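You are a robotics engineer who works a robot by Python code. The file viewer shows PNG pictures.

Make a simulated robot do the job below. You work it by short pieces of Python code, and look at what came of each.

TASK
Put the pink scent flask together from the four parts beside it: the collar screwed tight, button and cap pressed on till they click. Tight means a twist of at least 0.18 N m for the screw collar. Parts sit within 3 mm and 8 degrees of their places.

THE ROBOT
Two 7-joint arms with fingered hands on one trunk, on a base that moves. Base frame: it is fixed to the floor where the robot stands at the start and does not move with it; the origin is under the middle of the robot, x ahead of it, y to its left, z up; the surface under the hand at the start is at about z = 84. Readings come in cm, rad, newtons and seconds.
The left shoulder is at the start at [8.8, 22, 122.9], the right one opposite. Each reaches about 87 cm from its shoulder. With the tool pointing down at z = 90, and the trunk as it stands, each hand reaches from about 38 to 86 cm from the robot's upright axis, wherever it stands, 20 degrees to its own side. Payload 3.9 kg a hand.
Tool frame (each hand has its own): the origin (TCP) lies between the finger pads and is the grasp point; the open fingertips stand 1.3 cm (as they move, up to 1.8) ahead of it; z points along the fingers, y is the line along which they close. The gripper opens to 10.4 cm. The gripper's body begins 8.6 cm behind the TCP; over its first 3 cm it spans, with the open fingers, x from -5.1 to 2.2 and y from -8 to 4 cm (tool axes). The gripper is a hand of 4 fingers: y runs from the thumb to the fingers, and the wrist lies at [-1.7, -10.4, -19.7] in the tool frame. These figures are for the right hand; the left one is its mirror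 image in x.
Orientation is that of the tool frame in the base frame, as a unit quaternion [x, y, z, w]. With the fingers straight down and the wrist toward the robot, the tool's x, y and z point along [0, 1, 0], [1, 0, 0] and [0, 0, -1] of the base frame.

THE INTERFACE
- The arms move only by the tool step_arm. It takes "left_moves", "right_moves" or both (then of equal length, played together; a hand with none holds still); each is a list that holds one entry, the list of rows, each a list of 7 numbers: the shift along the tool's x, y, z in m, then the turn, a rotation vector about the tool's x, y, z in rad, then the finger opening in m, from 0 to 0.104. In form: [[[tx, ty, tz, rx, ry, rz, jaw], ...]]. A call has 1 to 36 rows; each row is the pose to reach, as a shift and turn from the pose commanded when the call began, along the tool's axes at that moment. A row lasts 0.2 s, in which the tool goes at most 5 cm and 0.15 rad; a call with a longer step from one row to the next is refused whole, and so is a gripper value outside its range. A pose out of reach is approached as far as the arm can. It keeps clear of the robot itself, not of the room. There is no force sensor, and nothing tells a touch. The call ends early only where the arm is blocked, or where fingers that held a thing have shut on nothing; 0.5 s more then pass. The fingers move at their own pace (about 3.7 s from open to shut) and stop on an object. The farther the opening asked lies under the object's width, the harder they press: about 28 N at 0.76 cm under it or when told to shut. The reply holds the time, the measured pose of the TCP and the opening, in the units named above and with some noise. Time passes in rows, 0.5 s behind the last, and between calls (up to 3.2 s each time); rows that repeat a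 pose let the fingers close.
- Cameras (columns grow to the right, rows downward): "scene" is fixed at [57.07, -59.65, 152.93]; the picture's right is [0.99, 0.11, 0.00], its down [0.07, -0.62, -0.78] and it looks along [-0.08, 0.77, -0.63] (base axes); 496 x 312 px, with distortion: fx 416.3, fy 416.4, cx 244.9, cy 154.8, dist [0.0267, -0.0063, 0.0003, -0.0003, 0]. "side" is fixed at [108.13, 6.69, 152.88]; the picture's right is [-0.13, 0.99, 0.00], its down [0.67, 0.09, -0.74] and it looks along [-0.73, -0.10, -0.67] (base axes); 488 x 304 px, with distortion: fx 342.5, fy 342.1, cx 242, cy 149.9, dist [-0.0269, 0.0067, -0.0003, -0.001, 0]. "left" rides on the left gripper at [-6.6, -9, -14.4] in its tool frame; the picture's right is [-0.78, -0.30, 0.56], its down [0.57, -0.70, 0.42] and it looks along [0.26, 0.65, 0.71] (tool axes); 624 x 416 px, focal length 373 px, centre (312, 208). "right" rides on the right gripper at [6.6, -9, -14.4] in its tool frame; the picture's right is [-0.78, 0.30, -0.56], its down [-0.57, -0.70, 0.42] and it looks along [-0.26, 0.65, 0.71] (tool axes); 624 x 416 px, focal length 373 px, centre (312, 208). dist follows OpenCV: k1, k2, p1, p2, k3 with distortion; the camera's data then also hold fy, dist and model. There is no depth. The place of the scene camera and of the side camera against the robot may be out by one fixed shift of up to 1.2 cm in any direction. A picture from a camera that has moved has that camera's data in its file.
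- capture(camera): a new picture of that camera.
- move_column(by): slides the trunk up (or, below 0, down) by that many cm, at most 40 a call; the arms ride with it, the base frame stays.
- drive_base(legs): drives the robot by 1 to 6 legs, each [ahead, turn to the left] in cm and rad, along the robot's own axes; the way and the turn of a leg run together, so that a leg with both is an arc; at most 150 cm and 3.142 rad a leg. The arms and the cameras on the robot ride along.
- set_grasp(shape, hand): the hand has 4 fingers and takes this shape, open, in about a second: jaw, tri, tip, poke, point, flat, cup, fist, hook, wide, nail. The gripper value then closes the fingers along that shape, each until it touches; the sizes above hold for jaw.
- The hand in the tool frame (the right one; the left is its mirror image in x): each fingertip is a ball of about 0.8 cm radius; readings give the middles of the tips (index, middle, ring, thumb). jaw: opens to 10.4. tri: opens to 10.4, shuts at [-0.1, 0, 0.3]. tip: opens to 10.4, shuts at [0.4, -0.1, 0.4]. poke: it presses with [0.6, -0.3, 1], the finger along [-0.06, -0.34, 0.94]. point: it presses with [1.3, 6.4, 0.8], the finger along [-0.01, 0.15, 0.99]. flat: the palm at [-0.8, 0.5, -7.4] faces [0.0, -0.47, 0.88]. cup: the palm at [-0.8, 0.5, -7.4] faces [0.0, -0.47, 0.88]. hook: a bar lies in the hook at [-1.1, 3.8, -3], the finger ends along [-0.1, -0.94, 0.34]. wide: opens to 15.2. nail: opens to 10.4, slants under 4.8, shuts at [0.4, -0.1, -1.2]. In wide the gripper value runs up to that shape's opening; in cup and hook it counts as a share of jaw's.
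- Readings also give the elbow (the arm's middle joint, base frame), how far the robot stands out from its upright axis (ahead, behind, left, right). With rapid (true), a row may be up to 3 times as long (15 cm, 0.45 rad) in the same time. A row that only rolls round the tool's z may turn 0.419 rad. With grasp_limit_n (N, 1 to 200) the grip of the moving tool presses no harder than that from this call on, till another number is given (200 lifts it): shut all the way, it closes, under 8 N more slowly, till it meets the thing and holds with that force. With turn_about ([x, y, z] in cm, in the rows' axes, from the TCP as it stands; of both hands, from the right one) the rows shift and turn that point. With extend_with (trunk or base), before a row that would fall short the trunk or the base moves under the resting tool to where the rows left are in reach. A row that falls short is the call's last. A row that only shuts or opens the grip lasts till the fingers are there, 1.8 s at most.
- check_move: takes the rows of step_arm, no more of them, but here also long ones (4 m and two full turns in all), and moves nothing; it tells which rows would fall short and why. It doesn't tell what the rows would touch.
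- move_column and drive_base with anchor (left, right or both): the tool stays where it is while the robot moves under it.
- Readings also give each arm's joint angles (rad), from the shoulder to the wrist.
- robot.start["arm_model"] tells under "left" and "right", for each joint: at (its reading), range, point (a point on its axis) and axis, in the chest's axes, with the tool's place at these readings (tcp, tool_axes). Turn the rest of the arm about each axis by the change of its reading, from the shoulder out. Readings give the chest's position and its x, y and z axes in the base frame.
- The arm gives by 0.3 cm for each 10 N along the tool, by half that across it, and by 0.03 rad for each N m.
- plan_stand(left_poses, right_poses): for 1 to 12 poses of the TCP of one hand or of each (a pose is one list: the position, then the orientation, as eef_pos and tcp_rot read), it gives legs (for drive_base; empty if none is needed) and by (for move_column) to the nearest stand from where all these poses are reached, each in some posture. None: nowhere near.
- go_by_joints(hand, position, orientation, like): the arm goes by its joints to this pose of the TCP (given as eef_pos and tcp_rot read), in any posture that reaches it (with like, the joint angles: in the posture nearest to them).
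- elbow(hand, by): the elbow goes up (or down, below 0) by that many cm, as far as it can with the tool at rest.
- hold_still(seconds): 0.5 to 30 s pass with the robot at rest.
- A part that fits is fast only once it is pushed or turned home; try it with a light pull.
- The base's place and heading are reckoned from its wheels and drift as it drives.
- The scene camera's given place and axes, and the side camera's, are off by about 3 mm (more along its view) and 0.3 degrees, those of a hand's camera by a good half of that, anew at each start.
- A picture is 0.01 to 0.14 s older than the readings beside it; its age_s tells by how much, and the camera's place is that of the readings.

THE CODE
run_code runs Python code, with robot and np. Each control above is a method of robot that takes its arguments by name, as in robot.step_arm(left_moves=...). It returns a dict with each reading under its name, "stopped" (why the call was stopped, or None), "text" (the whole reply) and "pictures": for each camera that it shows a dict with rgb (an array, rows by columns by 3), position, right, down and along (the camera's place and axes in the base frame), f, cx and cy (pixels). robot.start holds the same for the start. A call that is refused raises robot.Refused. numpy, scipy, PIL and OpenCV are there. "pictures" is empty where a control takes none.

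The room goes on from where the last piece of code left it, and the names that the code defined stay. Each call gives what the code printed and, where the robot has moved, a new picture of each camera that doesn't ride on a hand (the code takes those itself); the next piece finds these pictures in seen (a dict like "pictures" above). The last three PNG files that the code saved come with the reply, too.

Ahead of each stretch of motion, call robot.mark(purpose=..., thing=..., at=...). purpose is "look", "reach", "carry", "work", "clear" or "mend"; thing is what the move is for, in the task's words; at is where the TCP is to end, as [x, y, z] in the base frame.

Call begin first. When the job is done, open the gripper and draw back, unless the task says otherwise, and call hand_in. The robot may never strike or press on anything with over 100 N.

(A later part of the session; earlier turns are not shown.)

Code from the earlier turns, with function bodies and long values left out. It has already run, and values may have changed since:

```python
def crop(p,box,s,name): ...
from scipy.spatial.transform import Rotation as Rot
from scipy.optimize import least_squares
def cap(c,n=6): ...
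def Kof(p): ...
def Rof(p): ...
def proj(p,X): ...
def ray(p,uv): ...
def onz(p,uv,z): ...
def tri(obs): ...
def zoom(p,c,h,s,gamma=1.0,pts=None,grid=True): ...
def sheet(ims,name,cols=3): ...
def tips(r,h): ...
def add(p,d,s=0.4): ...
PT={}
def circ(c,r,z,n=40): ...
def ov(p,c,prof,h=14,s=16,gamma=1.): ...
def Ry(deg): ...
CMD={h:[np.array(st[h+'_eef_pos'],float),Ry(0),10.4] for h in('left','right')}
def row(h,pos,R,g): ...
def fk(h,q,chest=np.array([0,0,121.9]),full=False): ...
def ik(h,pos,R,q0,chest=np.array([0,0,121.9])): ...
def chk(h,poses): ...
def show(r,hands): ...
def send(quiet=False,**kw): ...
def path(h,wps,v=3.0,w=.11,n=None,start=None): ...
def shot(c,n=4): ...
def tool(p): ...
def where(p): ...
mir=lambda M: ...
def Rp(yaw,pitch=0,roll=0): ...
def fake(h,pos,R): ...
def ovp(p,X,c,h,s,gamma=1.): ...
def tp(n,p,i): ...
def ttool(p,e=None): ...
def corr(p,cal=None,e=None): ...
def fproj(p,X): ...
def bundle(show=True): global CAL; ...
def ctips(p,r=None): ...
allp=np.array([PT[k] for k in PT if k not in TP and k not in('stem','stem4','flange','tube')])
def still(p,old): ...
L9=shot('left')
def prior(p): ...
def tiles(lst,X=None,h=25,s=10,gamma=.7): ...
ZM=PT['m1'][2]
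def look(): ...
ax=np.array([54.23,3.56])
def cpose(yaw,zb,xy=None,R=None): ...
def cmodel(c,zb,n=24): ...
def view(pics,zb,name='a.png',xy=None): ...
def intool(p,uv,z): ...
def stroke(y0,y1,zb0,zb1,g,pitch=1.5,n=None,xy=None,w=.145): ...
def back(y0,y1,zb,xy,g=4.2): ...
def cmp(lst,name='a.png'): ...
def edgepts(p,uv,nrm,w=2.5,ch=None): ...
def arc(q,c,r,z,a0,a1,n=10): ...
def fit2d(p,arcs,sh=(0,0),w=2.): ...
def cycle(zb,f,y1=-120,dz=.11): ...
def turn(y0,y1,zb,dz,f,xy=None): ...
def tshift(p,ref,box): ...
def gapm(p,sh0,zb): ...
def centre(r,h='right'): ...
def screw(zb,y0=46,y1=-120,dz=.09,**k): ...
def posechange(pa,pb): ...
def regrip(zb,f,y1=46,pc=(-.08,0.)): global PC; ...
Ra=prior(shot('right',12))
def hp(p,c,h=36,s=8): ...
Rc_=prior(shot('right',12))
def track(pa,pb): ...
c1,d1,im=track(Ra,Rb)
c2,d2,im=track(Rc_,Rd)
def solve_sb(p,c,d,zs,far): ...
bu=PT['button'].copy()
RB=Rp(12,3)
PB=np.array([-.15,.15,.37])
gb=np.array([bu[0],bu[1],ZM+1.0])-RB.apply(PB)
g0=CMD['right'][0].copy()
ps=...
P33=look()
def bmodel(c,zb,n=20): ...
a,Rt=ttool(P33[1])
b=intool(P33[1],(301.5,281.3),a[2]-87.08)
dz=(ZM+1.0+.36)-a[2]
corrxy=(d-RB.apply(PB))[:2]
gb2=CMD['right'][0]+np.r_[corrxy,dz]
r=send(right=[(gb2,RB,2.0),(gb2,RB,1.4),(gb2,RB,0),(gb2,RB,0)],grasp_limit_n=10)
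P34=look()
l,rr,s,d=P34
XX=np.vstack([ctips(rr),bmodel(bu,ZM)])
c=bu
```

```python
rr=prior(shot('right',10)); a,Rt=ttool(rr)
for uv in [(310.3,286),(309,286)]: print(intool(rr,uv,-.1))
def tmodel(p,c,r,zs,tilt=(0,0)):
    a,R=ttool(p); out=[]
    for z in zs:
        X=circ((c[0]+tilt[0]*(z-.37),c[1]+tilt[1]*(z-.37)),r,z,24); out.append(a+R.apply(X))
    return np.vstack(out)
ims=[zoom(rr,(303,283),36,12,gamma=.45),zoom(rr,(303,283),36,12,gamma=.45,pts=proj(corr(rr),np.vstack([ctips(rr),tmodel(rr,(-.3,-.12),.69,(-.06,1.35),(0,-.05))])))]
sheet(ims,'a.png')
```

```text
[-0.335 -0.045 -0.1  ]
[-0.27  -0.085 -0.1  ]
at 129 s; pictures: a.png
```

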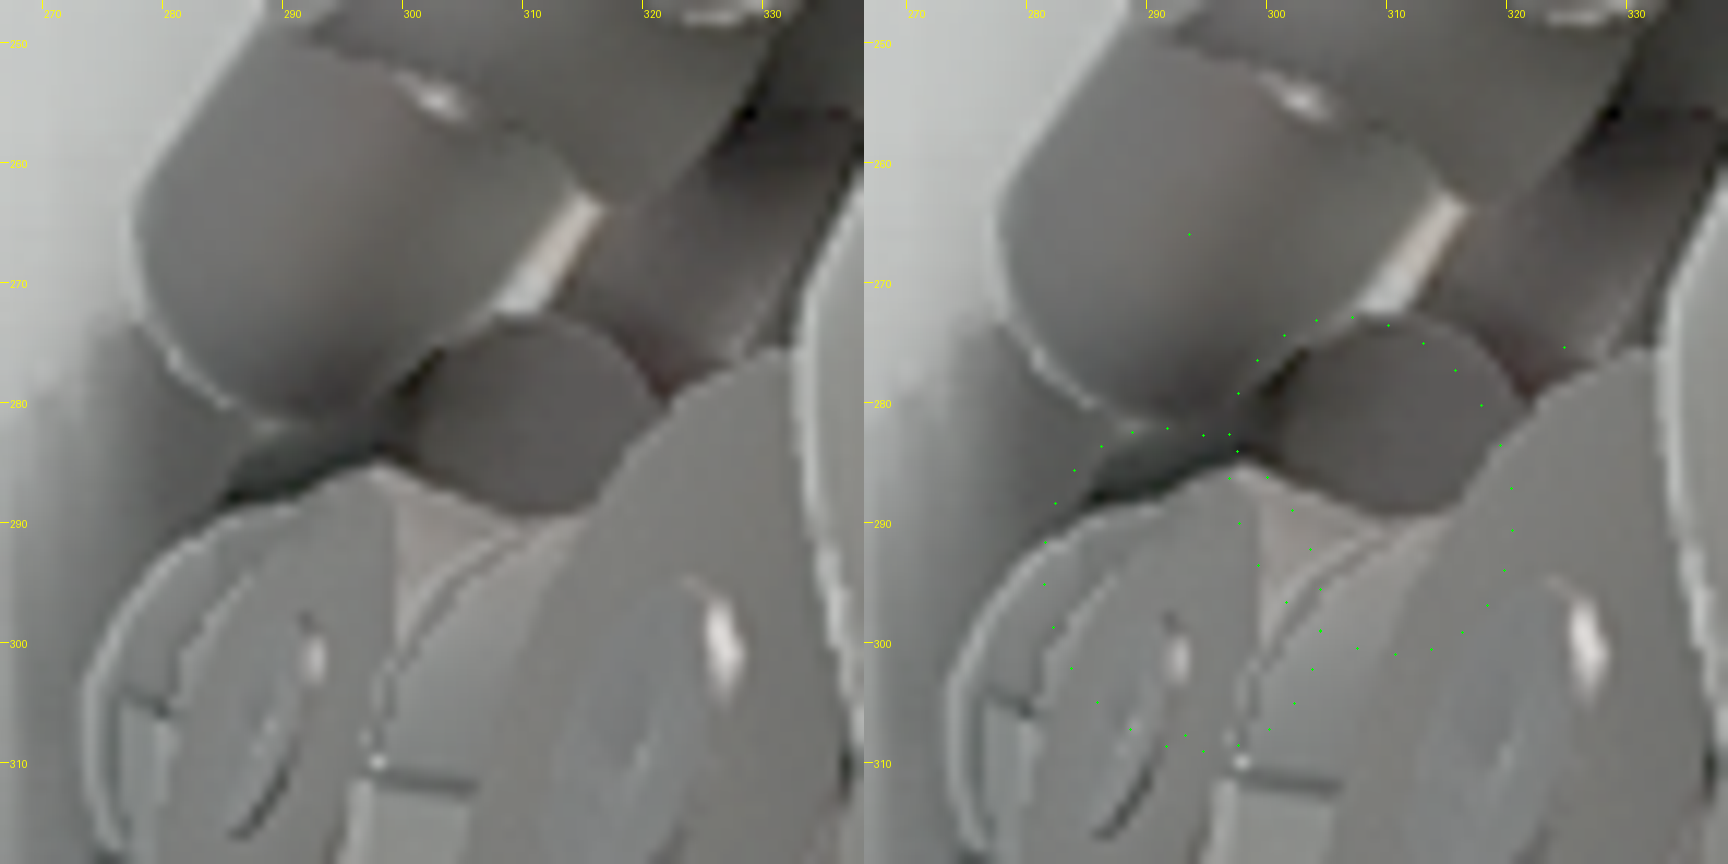

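```python
l,_,s,d=P33
stem,e=tri([(corr(l),(436.0,85.0)),(corr(s),(268.4,173.2)),(corr(d),(258.3,175.9))]); print(stem,e)
PB=np.array([-.45,-.07,.37]); RB2=Rp(15,3)
t=np.array([stem[0],stem[1],97.15+1.03])-RB2.apply(PB)
robot.mark(purpose='carry',thing='button',at=[float(t[0]),float(t[1]),97.4])
ps=path('right',[(gb2+[-.2,.1,4],RB,0),(t+[7,-5,1.2],Rp(14,3),0),(t+[.4,-.3,1.5],RB2,0),(t,RB2,0)],n=18)
a=robot.check_move(right_moves=[[row('right',*p) for p in ps]]); assert 'every row' in a['text'],a['text']
r=send(right=ps); print(centre(r)); P35=look(); l,rr,s,d=P35
XX=np.vstack([ctips(rr),bmodel(stem,97.15),cmodel(stem,93.59)]); c=stem
sheet([ovp(rr,XX,c,55,7,.5),ovp(l,XX,c,32,12,.6),ovp(s,XX,c,20,14,.6),ovp(d,XX,c,20,14,.6)],'a.png',2)
```

```text
[54.21   3.575 96.744] [array([-0.33, -0.15]), array([-0.06,  0.15]), array([ 0.09, -0.04])]
right t 132.9 pos [54.15  4.1  98.5 ] d [ 0.01  0.08 -0.05] drot(base) [ 0.003  0.    -0.006] gap 0.63 
   tips [[0.66, 0.7, 0.41], [-1.07, 1.1, 0.28], [-2.99, -0.39, -6.42], [-0.02, -1.18, 0.28]] q [1.881, 0.761, -1.806, 1.773, -1.988, 0.864, -1.733]
{"right joints allow a turn about the tool's z of": [5.411, -0.524]}
(array([-0.408,  0.023]), np.float64(1.2641465155267348))
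at 133 s; pictures: scene, side, a.png
```

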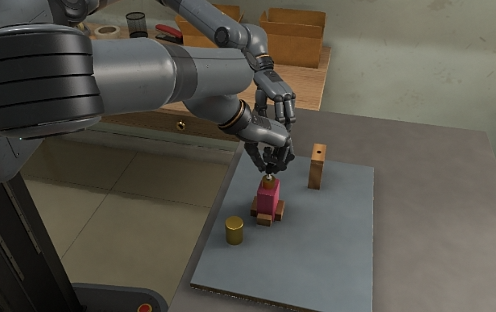

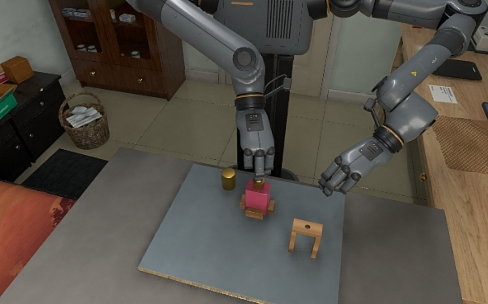

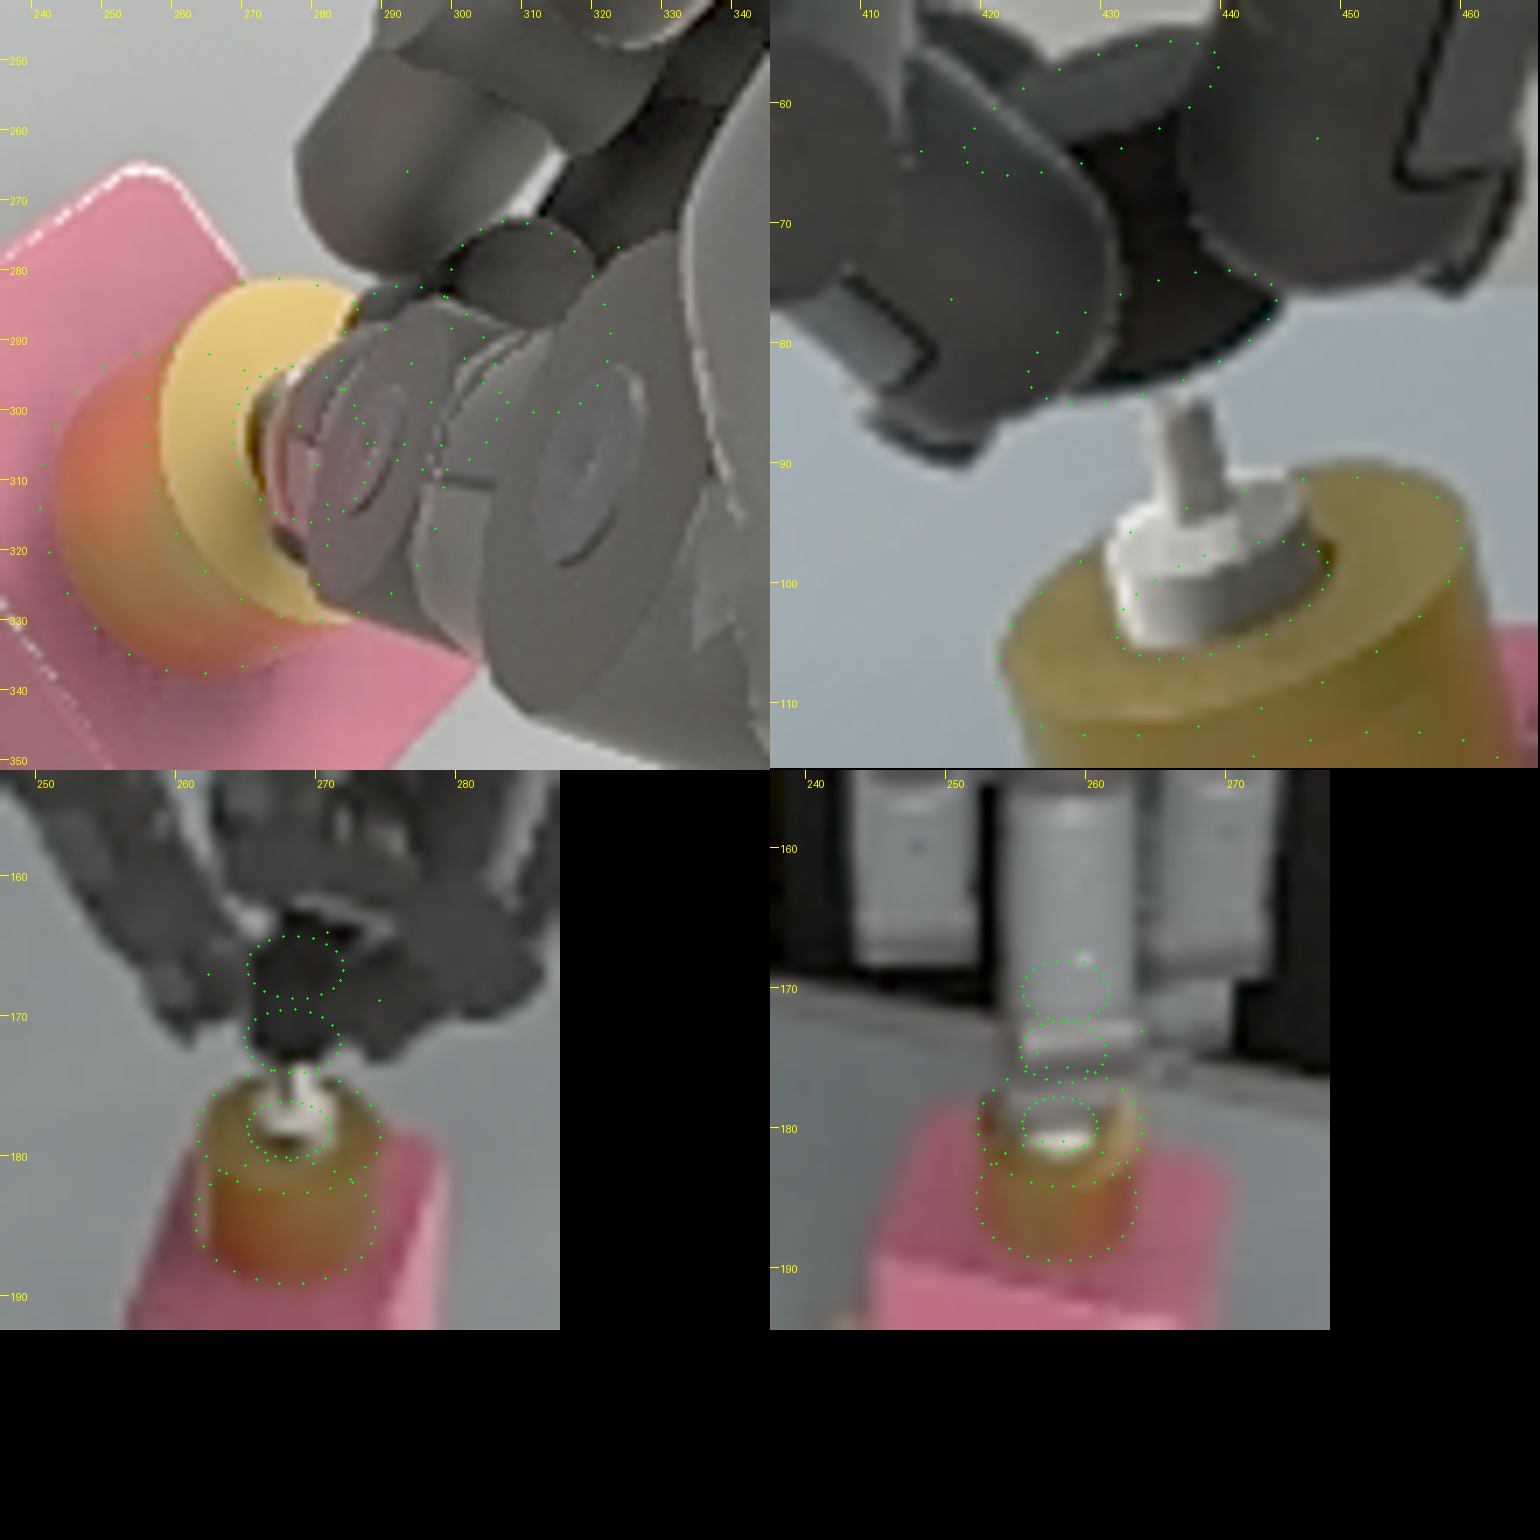

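```python
def ring(q,c,tilt,r,h,angs):
    """points of a circle of radius r, h above c on a tilted axis; angles from the camera's azimuth"""
    az=np.arctan2(*(q['position'][:2]-c[:2])[::-1]); a=az+np.radians(angs); Rt=Rot.from_rotvec([-tilt[1],tilt[0],0])
    return c+Rt.apply(np.c_[r*np.cos(a),r*np.sin(a),np.broadcast_to(h,a.shape)])
def curves(q,c,tilt,spec):
    U=[];N=[]
    for kind,r,h,a0,a1,n in spec:
        if kind=='a': an=np.linspace(a0,a1,n); u=fproj(q,ring(q,c,tilt,r,h,an)); t=fproj(q,ring(q,c,tilt,r,h,an+1))-u
        else:
            th=np.degrees(np.arccos(r/np.linalg.norm(q['position'][:2]-c[:2])))*h; hs=np.linspace(a0,a1,n); an=np.full(n,th)
            u=fproj(q,ring(q,c,tilt,r,hs,an)); t=fproj(q,ring(q,c,tilt,r,hs+.01,an))-u
        t/=np.linalg.norm(t,axis=1)[:,None]; U.append(u); N.append(np.c_[t[:,1],-t[:,0]])
    return np.vstack(U),np.vstack(N)
def fitshift(p,c,spec,w=2.5,tilt=(0,0)):
    q=corr(p); uv,nr=curves(q,np.array(c),tilt,spec); sh=np.zeros(2)
    for it in range(4):
        e,s=edgepts(p,uv+sh,nr,w); k=s>3
        sh=least_squares(lambda d:((e-uv-d)*nr).sum(1)[k],sh,loss='cauchy',f_scale=.4).x; w=max(1.5,w*.8)
    return sh,uv+sh
def fitcyl(views,c0,tsd=.05,w=2.):
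    x=np.r_[c0,0,0.]; Q=[corr(v[0]) for v in views]
    for it in range(5):
        E=[]
        for (p,sh,spec),q in zip(views,Q):
            uv,nr=curves(q,x[:3],x[3:],spec); e,s=edgepts(p,uv+sh,nr,w); E.append((e,s>2))
        def res(x):
            o=[x[3:]/tsd*.3]
            for (p,sh,spec),q,(e,k) in zip(views,Q,E):
                uv,nr=curves(q,x[:3],x[3:],spec); o.append(((e-uv-sh)*nr).sum(1)[k])
            return np.concatenate(o)
        s=least_squares(res,x,loss='cauchy',f_scale=.4); x=s.x; w=max(1.5,w*.8)
    print('fit',x,'sd',np.sqrt(np.diag(np.linalg.inv(s.jac.T@s.jac)))*.4,'rms',np.std(s.fun))
    return x,[curves(q,x[:3],x[3:],v[2])[0]+v[1] for v,q in zip(views,Q)]
l,rr,s,d=still(shot('left',10),L9),prior(shot('right',10)),shot('scene',10),shot('side',10)
cc=np.array([54.2,3.55,93.6])
shl,ul=fitshift(l,cc,[('a',1.34,0,-60,60,12),('a',1.34,1.8,95,140,6),('a',1.34,1.8,220,265,6),('s',1.34,-1,.9,1.7,4),('s',1.34,1,.3,1.7,5)])
shr,ur=fitshift(rr,cc,[('a',1.34,0,-60,70,14),('a',1.33,1.82,-110,60,18)])
shs,us=fitshift(s,cc,[('a',1.34,0,-60,60,8),('a',1.34,1.8,95,130,4),('a',1.34,1.8,230,265,4)],1.5)
print(shl,shr,shs)
rb=.69
x,U=fitcyl([(l,shl,[('a',rb,0,-25,80,12),('a',rb,1.4,-10,35,6),('a',rb,1.42,135,185,6)]),(rr,shr,[('a',rb,1.41,-150,-30,14),('s',rb,-1,.1,.5,3),('a',rb,0,-80,-40,5)]),(s,shs,[('a',rb,0,-80,60,8)])],np.r_[stem[:2],97.15])
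print(x[:2]-stem[:2],x[:2]-cc[:2])
sheet([zoom(rr,(285,295),50,8,.5,pts=np.vstack([ur,U[1]])),zoom(l,(438,93),44,9,.6,pts=np.vstack([ul,U[0]])),zoom(s,(268,177),20,14,.6,pts=np.vstack([us,U[2]]))],'a.png',2)
```

```text
[ 0.369 -0.973] [ 1.313 -0.155] [0.204 0.137]
fit [54.11   3.681 97.186  0.026 -0.047] sd [0.028 0.013 0.014 0.023 0.012] rms 0.3578634218472783
[-0.1    0.107] [-0.09   0.131]
at 133 s; pictures: a.png
```

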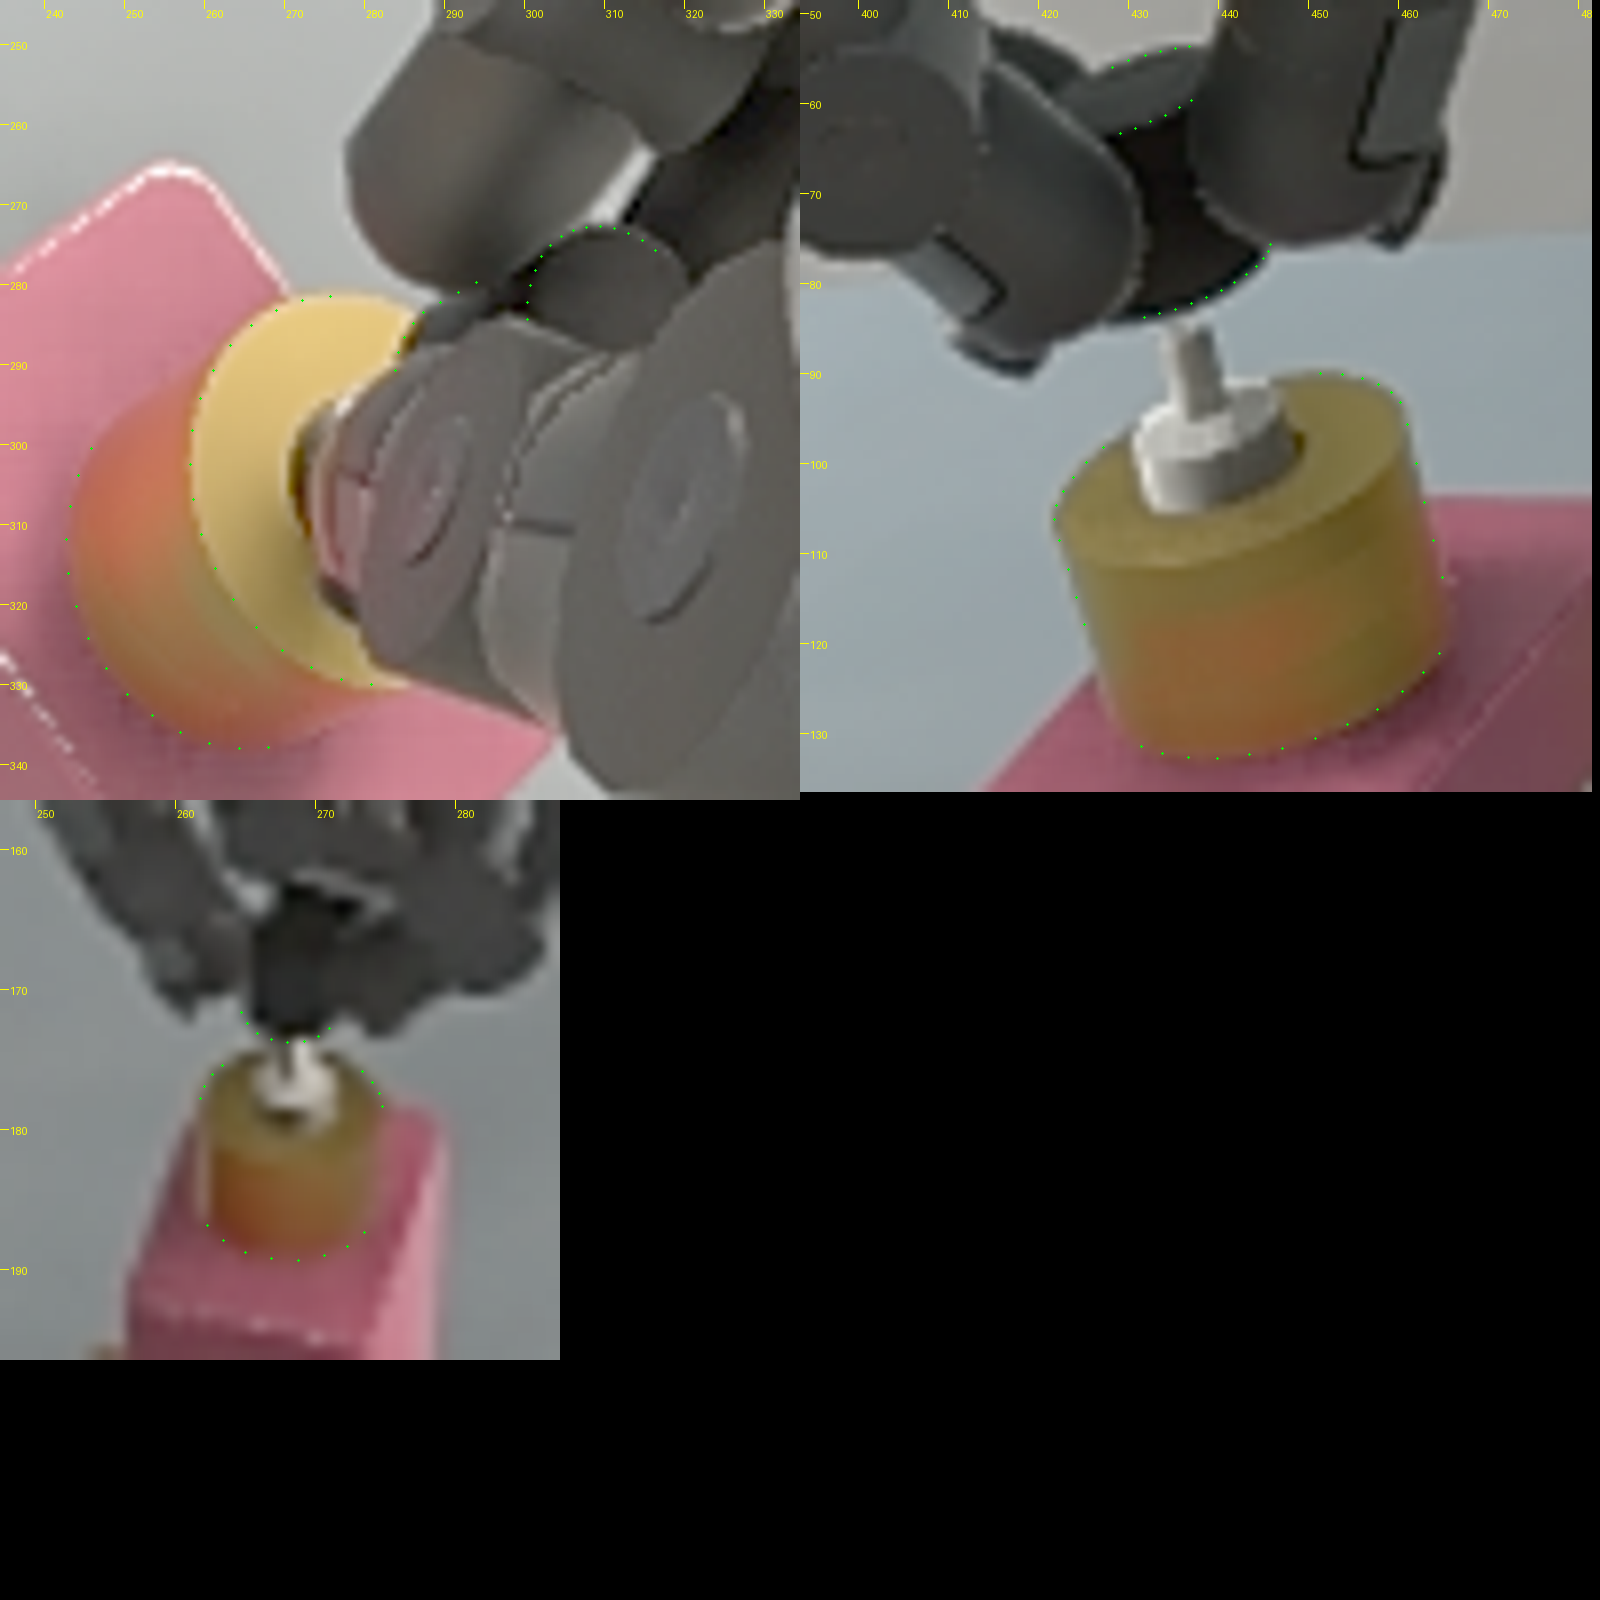

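```python
p=P33[1]; q=corr(p); c0=np.r_[bu[:2],ZM]
def spec_(r_,h_): return [('a',r_,0,-85,40,12),('a',r_-.02,h_,95,265,18),('s',r_,1,.5,1.2,4),('s',r_,-1,.2,1.2,5),('a',r_-.02,h_,-60,60,8)]
x=np.array([.69,1.4,1,1.6])
for it in range(4):
    uv,nr=curves(q,c0,(0,0),spec_(*x[:2])); e,s_=edgepts(p,uv+x[2:],nr,1.8); k=s_>2
    def res(x):
        uv,nr=curves(q,c0,(0,0),spec_(*x[:2])); return ((e-uv-x[2:])*nr).sum(1)[k]
    x=least_squares(res,x,loss='cauchy',f_scale=.4).x
print(x); rb,hb=x[:2]
x,U=fitcyl([(l,shl,[('a',rb,0,-40,70,14),('a',rb-.02,hb,-10,35,6),('a',rb-.02,hb,135,185,6)]),(rr,shr,[('a',rb-.02,hb,-170,-30,16),('a',rb,0,-80,-40,5)]),(s,shs,[('a',rb,0,-80,60,8),('s',rb,-1,0,.3,2)])],np.r_[stem[:2],97.15],tsd=.03)
print(x[:2]-stem[:2],x[:2]-cc[:2]); xb=x
print('pump vs collar',fitshift(l,np.r_[cc[:2],95.85],[('s',.55,1,-.3,0,4),('s',.55,-1,-.3,0,4),('s',.2,1,.2,.7,4),('s',.2,-1,.4,.7,4),('a',.55,0,-60,60,8)])[0]-shl)
sheet([zoom(rr,(295,290),36,11,.5,pts=np.vstack([ur,U[1]])),zoom(l,(435,78),30,13,.6,pts=np.vstack([ul,U[0]]))],'a.png',2)
```

```text
[0.691 1.493 0.43  2.321]
fit [54.229  3.67  97.138 -0.042 -0.034] sd [0.028 0.016 0.013 0.024 0.011] rms 0.3705503197639058
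[0.018 0.095] [0.029 0.12 ]
pump vs collar [-0.825  0.453]
at 133 s; pictures: a.png
```

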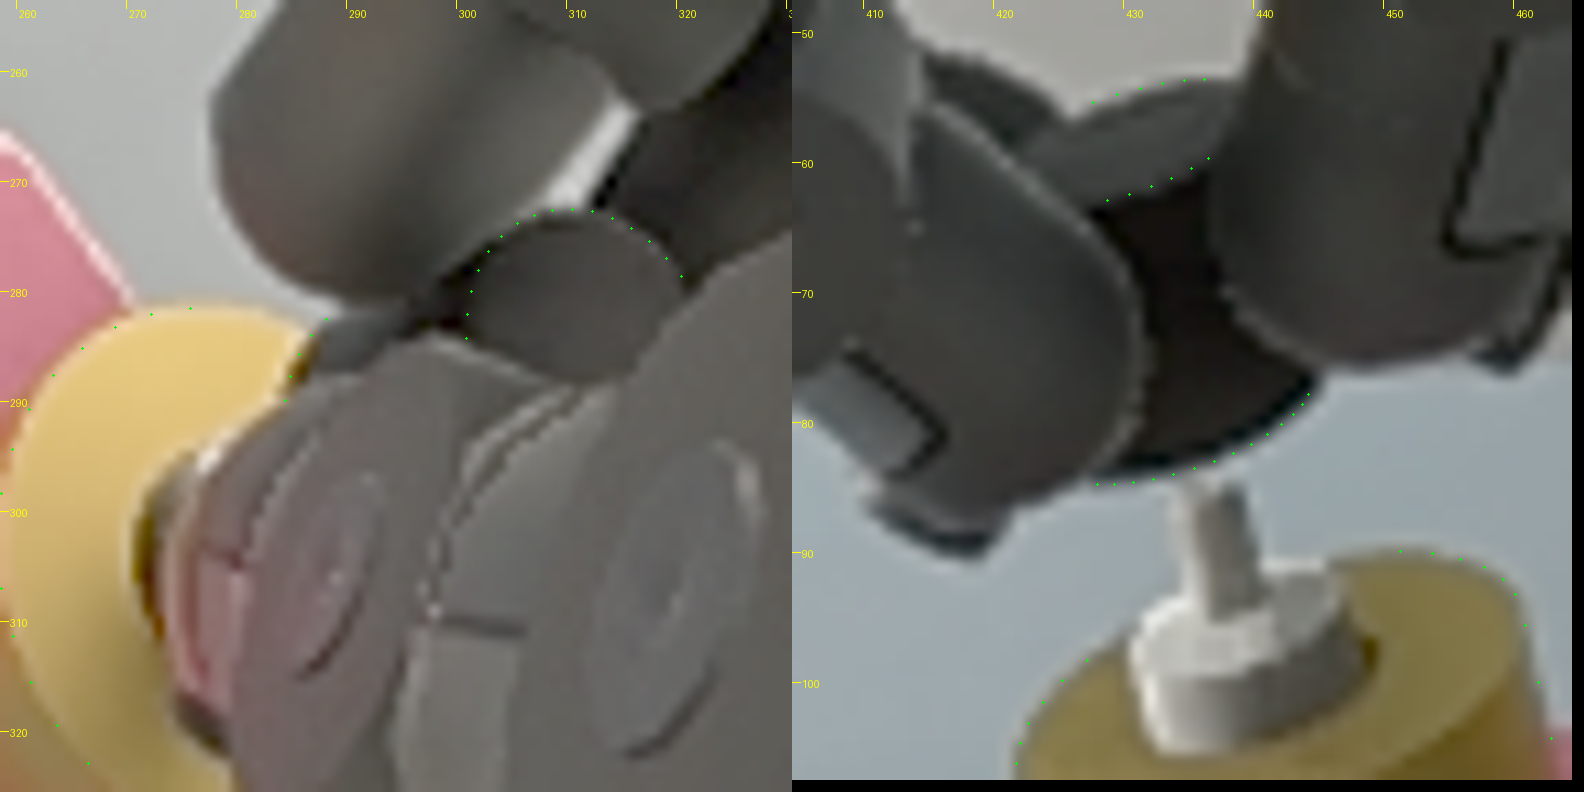

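```python
dR=Rot.from_rotvec([-.025,0,0]); b0=np.array([54.17,3.675,97.16])
p0=CMD['right'][0]; RB3=dR*RB2; p1=b0+dR.apply(p0-b0)+[.06,-.085,0]
ps=[(p1-[0,0,z],RB3,0) for z in(.05,.2,.4,.6,.8,.95)]
r=send(right=ps); print(centre(r)); P36=look()
def bview(P,zb,name='a.png'):
    l,rr,s,d=P; XX=np.vstack([bmodel(stem,zb)]); c=stem-[0,0,.7]
    sheet([ovp(rr,XX,c,55,7,.5),ovp(l,XX,c,32,12,.6),ovp(s,XX,c,15,14,.6),ovp(d,XX,c,15,14,.6)],name,2)
bview(P36,96.2)
```

```text
right t 134.5 pos [54.06  3.89 97.66] d [-0.14 -0.08  0.07] drot(base) [ 0.003 -0.001 -0.007] gap 0.63 
   tips [[0.66, 0.7, 0.41], [-1.07, 1.1, 0.28], [-2.99, -0.39, -6.42], [-0.02, -1.18, 0.28]] q [1.874, 0.735, -1.815, 1.758, -1.998, 0.88, -1.731]
{"right joints allow a turn about the tool's z of": [5.411, -0.524]}
(array([-0.408,  0.023]), np.float64(1.2641465155267348))
at 135 s; pictures: scene, side, a.png
```

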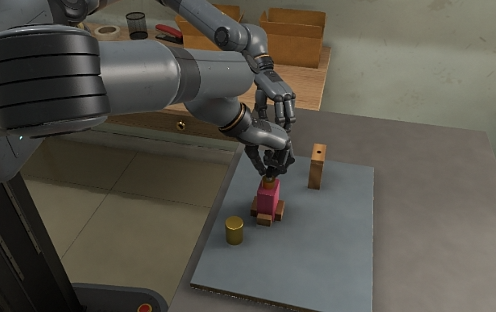

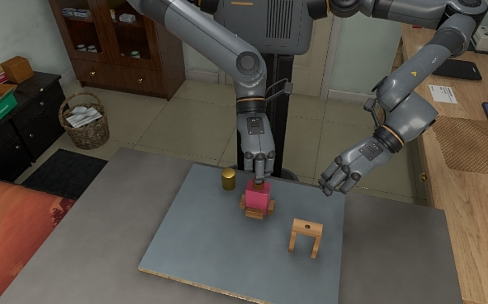

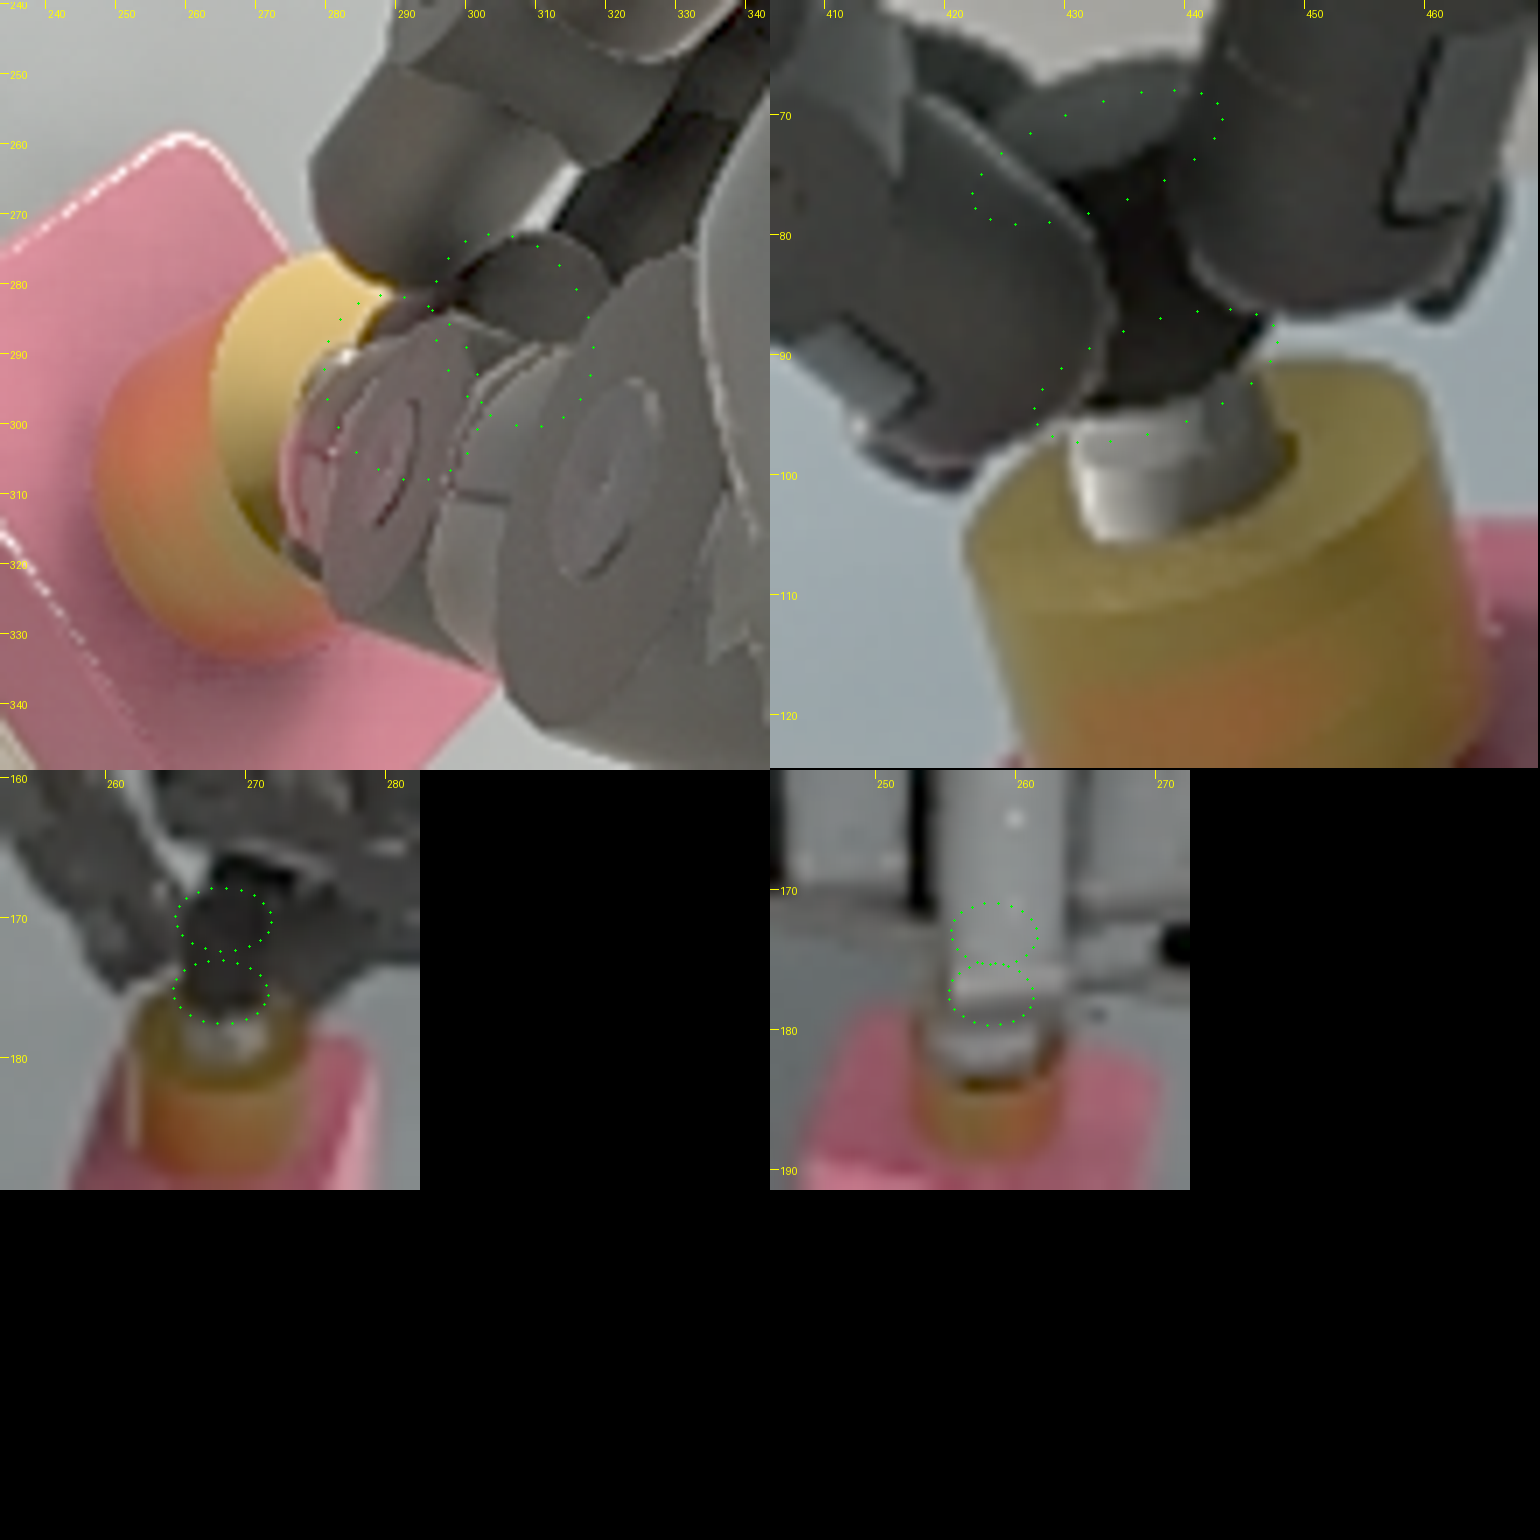

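```python
p2=CMD['right'][0].copy()
robot.mark(purpose='work',thing='button',at=[float(v) for v in p2-[0,0,.65]])
r=send(right=[(p2-[0,0,z],RB3,0) for z in(.05,.2,.4,.55,.65)],grasp_limit_n=18); print(centre(r)); P37=look()
bview(P37,96.0)
```

```text
right t 135.7 pos [54.08  4.08 97.35] d [-0.12  0.11  0.41] drot(base) [ 0.002 -0.005 -0.004] gap 0.54 
   tips [[0.75, 0.48, 0.3], [-1.07, 1.1, 0.28], [-2.99, -0.39, -6.42], [-0.03, -1.08, 0.09]] q [1.869, 0.728, -1.817, 1.756, -2.012, 0.878, -1.719]
{"right joints allow a turn about the tool's z of": [5.411, -0.524]}
(array([-0.402,  0.081]), np.float64(1.2188256843552012))
at 136 s; pictures: scene, side, a.png
```

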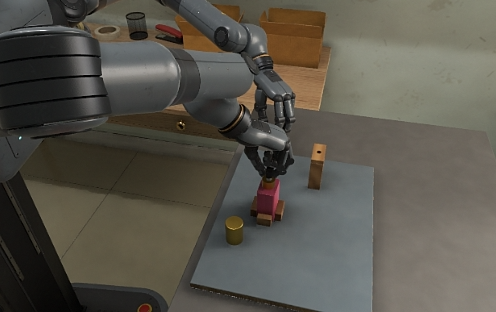

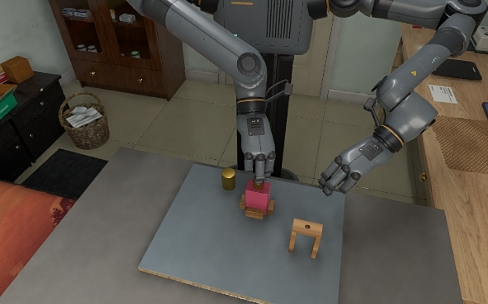

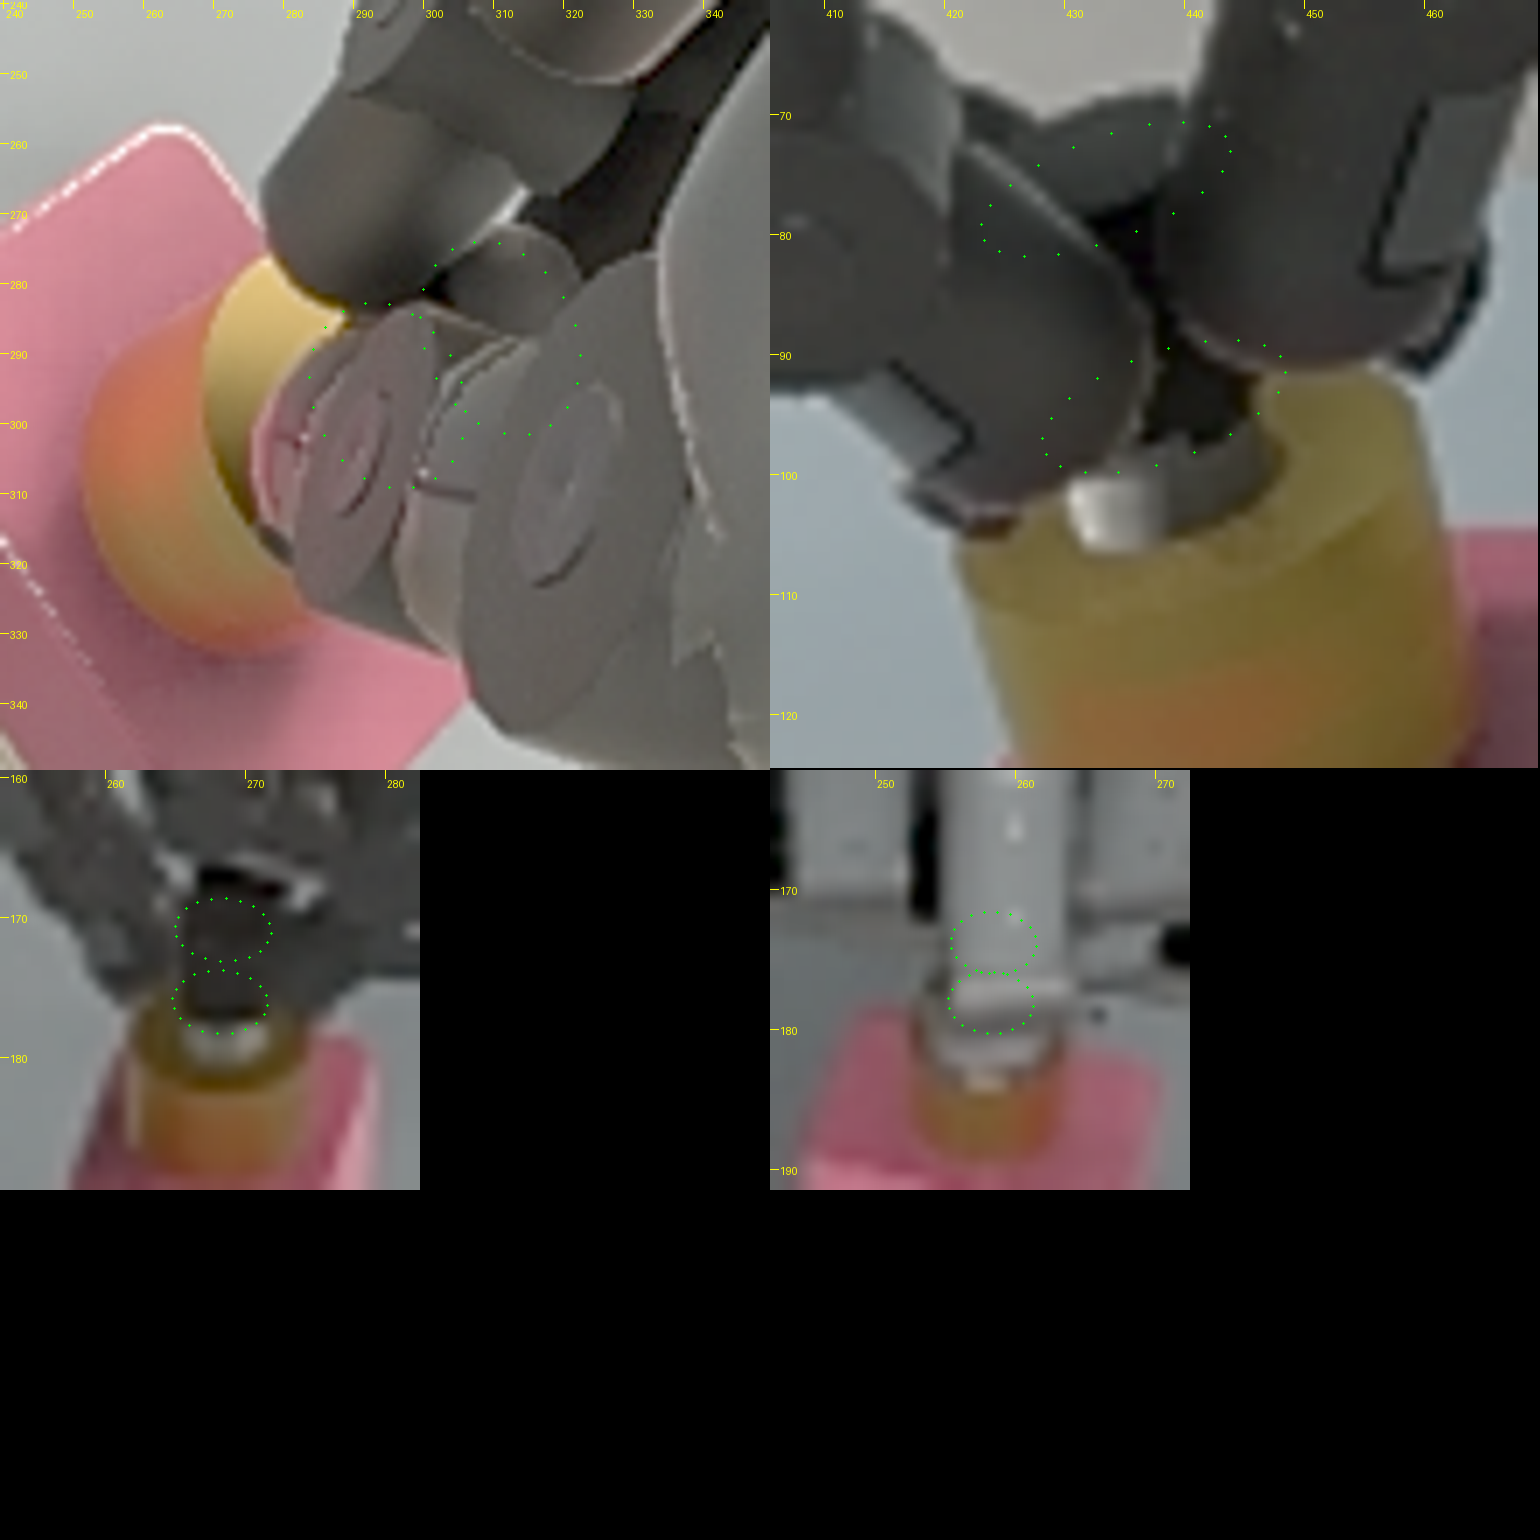

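```python
r=send(right=[(p2-[0,0,z],RB3,0) for z in(.8,.95,1.05)]); print(centre(r)); P38=look()
def cmpl(lst,name='a.png',c=(440,100),h=42,s=7): sheet([zoom(p[0],c,h,s,gamma=.6) for p in lst],name,len(lst))
cmpl([P36,P37,P38]); 
for P in(P35,P36,P37,P38): print(tshift(P[0],P33[0],(404,130,424,160)))
```

```text
right t 136.6 pos [54.1   4.05 97.21] d [-0.1   0.08  0.67] drot(base) [ 0.003 -0.006 -0.004] gap 0.52 
   tips [[0.69, 0.34, 0.3], [-1.07, 1.1, 0.28], [-2.99, -0.39, -6.42], [-0.03, -1.08, 0.09]] q [1.866, 0.724, -1.819, 1.754, -2.021, 0.878, -1.714]
{"right joints allow a turn about the tool's z of": [5.411, -0.524]}
(array([-0.483,  0.042]), np.float64(1.2099812156813654))
[0.055 0.198]
[0.    0.286]
[-0.689  0.88 ]
[-1.06   1.143]
at 137 s; pictures: scene, side, a.png
```

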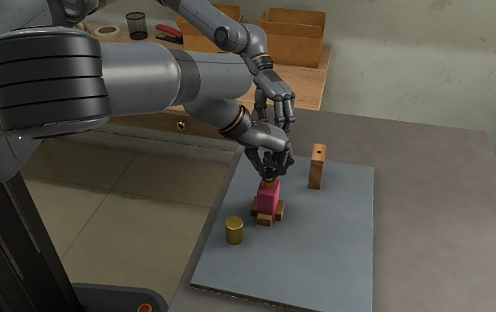

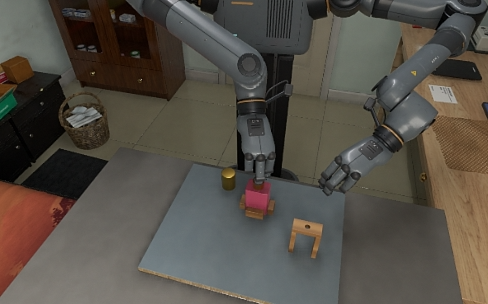

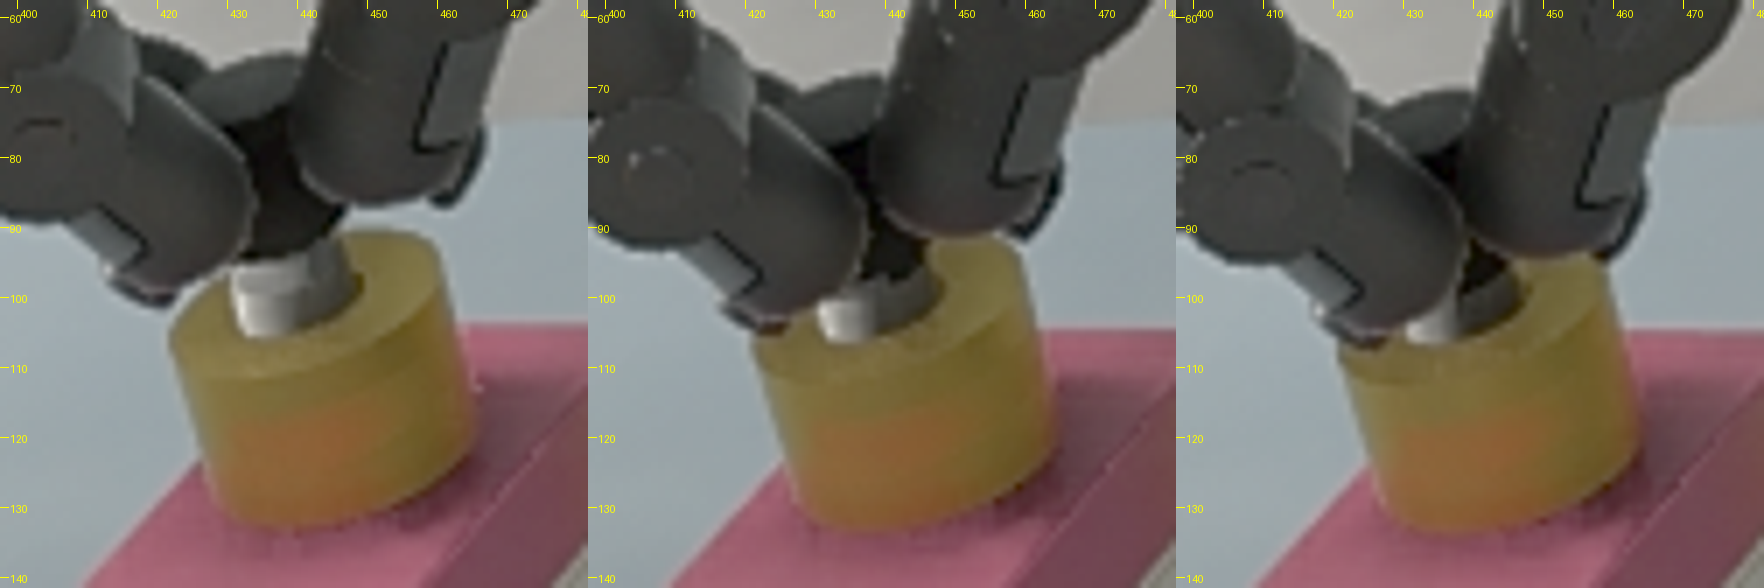

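```python
r=send(right=[(p2-[0,0,z],RB3,0) for z in(1.2,1.38,1.5)]); print(centre(r)); P39=look()
cmpl([P37,P38,P39]); print(tshift(P39[0],P33[0],(404,130,424,160)))
sheet([zoom(P[1],(295,290),50,6,.5) for P in(P37,P38,P39)]+[zoom(P[2],(268,177),15,20,.5) for P in(P37,P38,P39)],'b.png')
```

```text
right t 137.2 pos [54.09  4.05 97.1 ] d [-0.11  0.08  1.01] drot(base) [ 0.004 -0.009 -0.004] gap 0.54 
   tips [[0.65, 0.29, 0.26], [-1.07, 1.1, 0.28], [-2.99, -0.39, -6.42], [-0.03, -1.08, 0.09]] q [1.864, 0.723, -1.819, 1.752, -2.026, 0.876, -1.709]
{"right joints allow a turn about the tool's z of": [5.411, -0.524]}
(array([-0.528,  0.021]), np.float64(1.2079400525285258))
[-1.733  1.673]
at 137 s; pictures: scene, side, a.png, b.png
```

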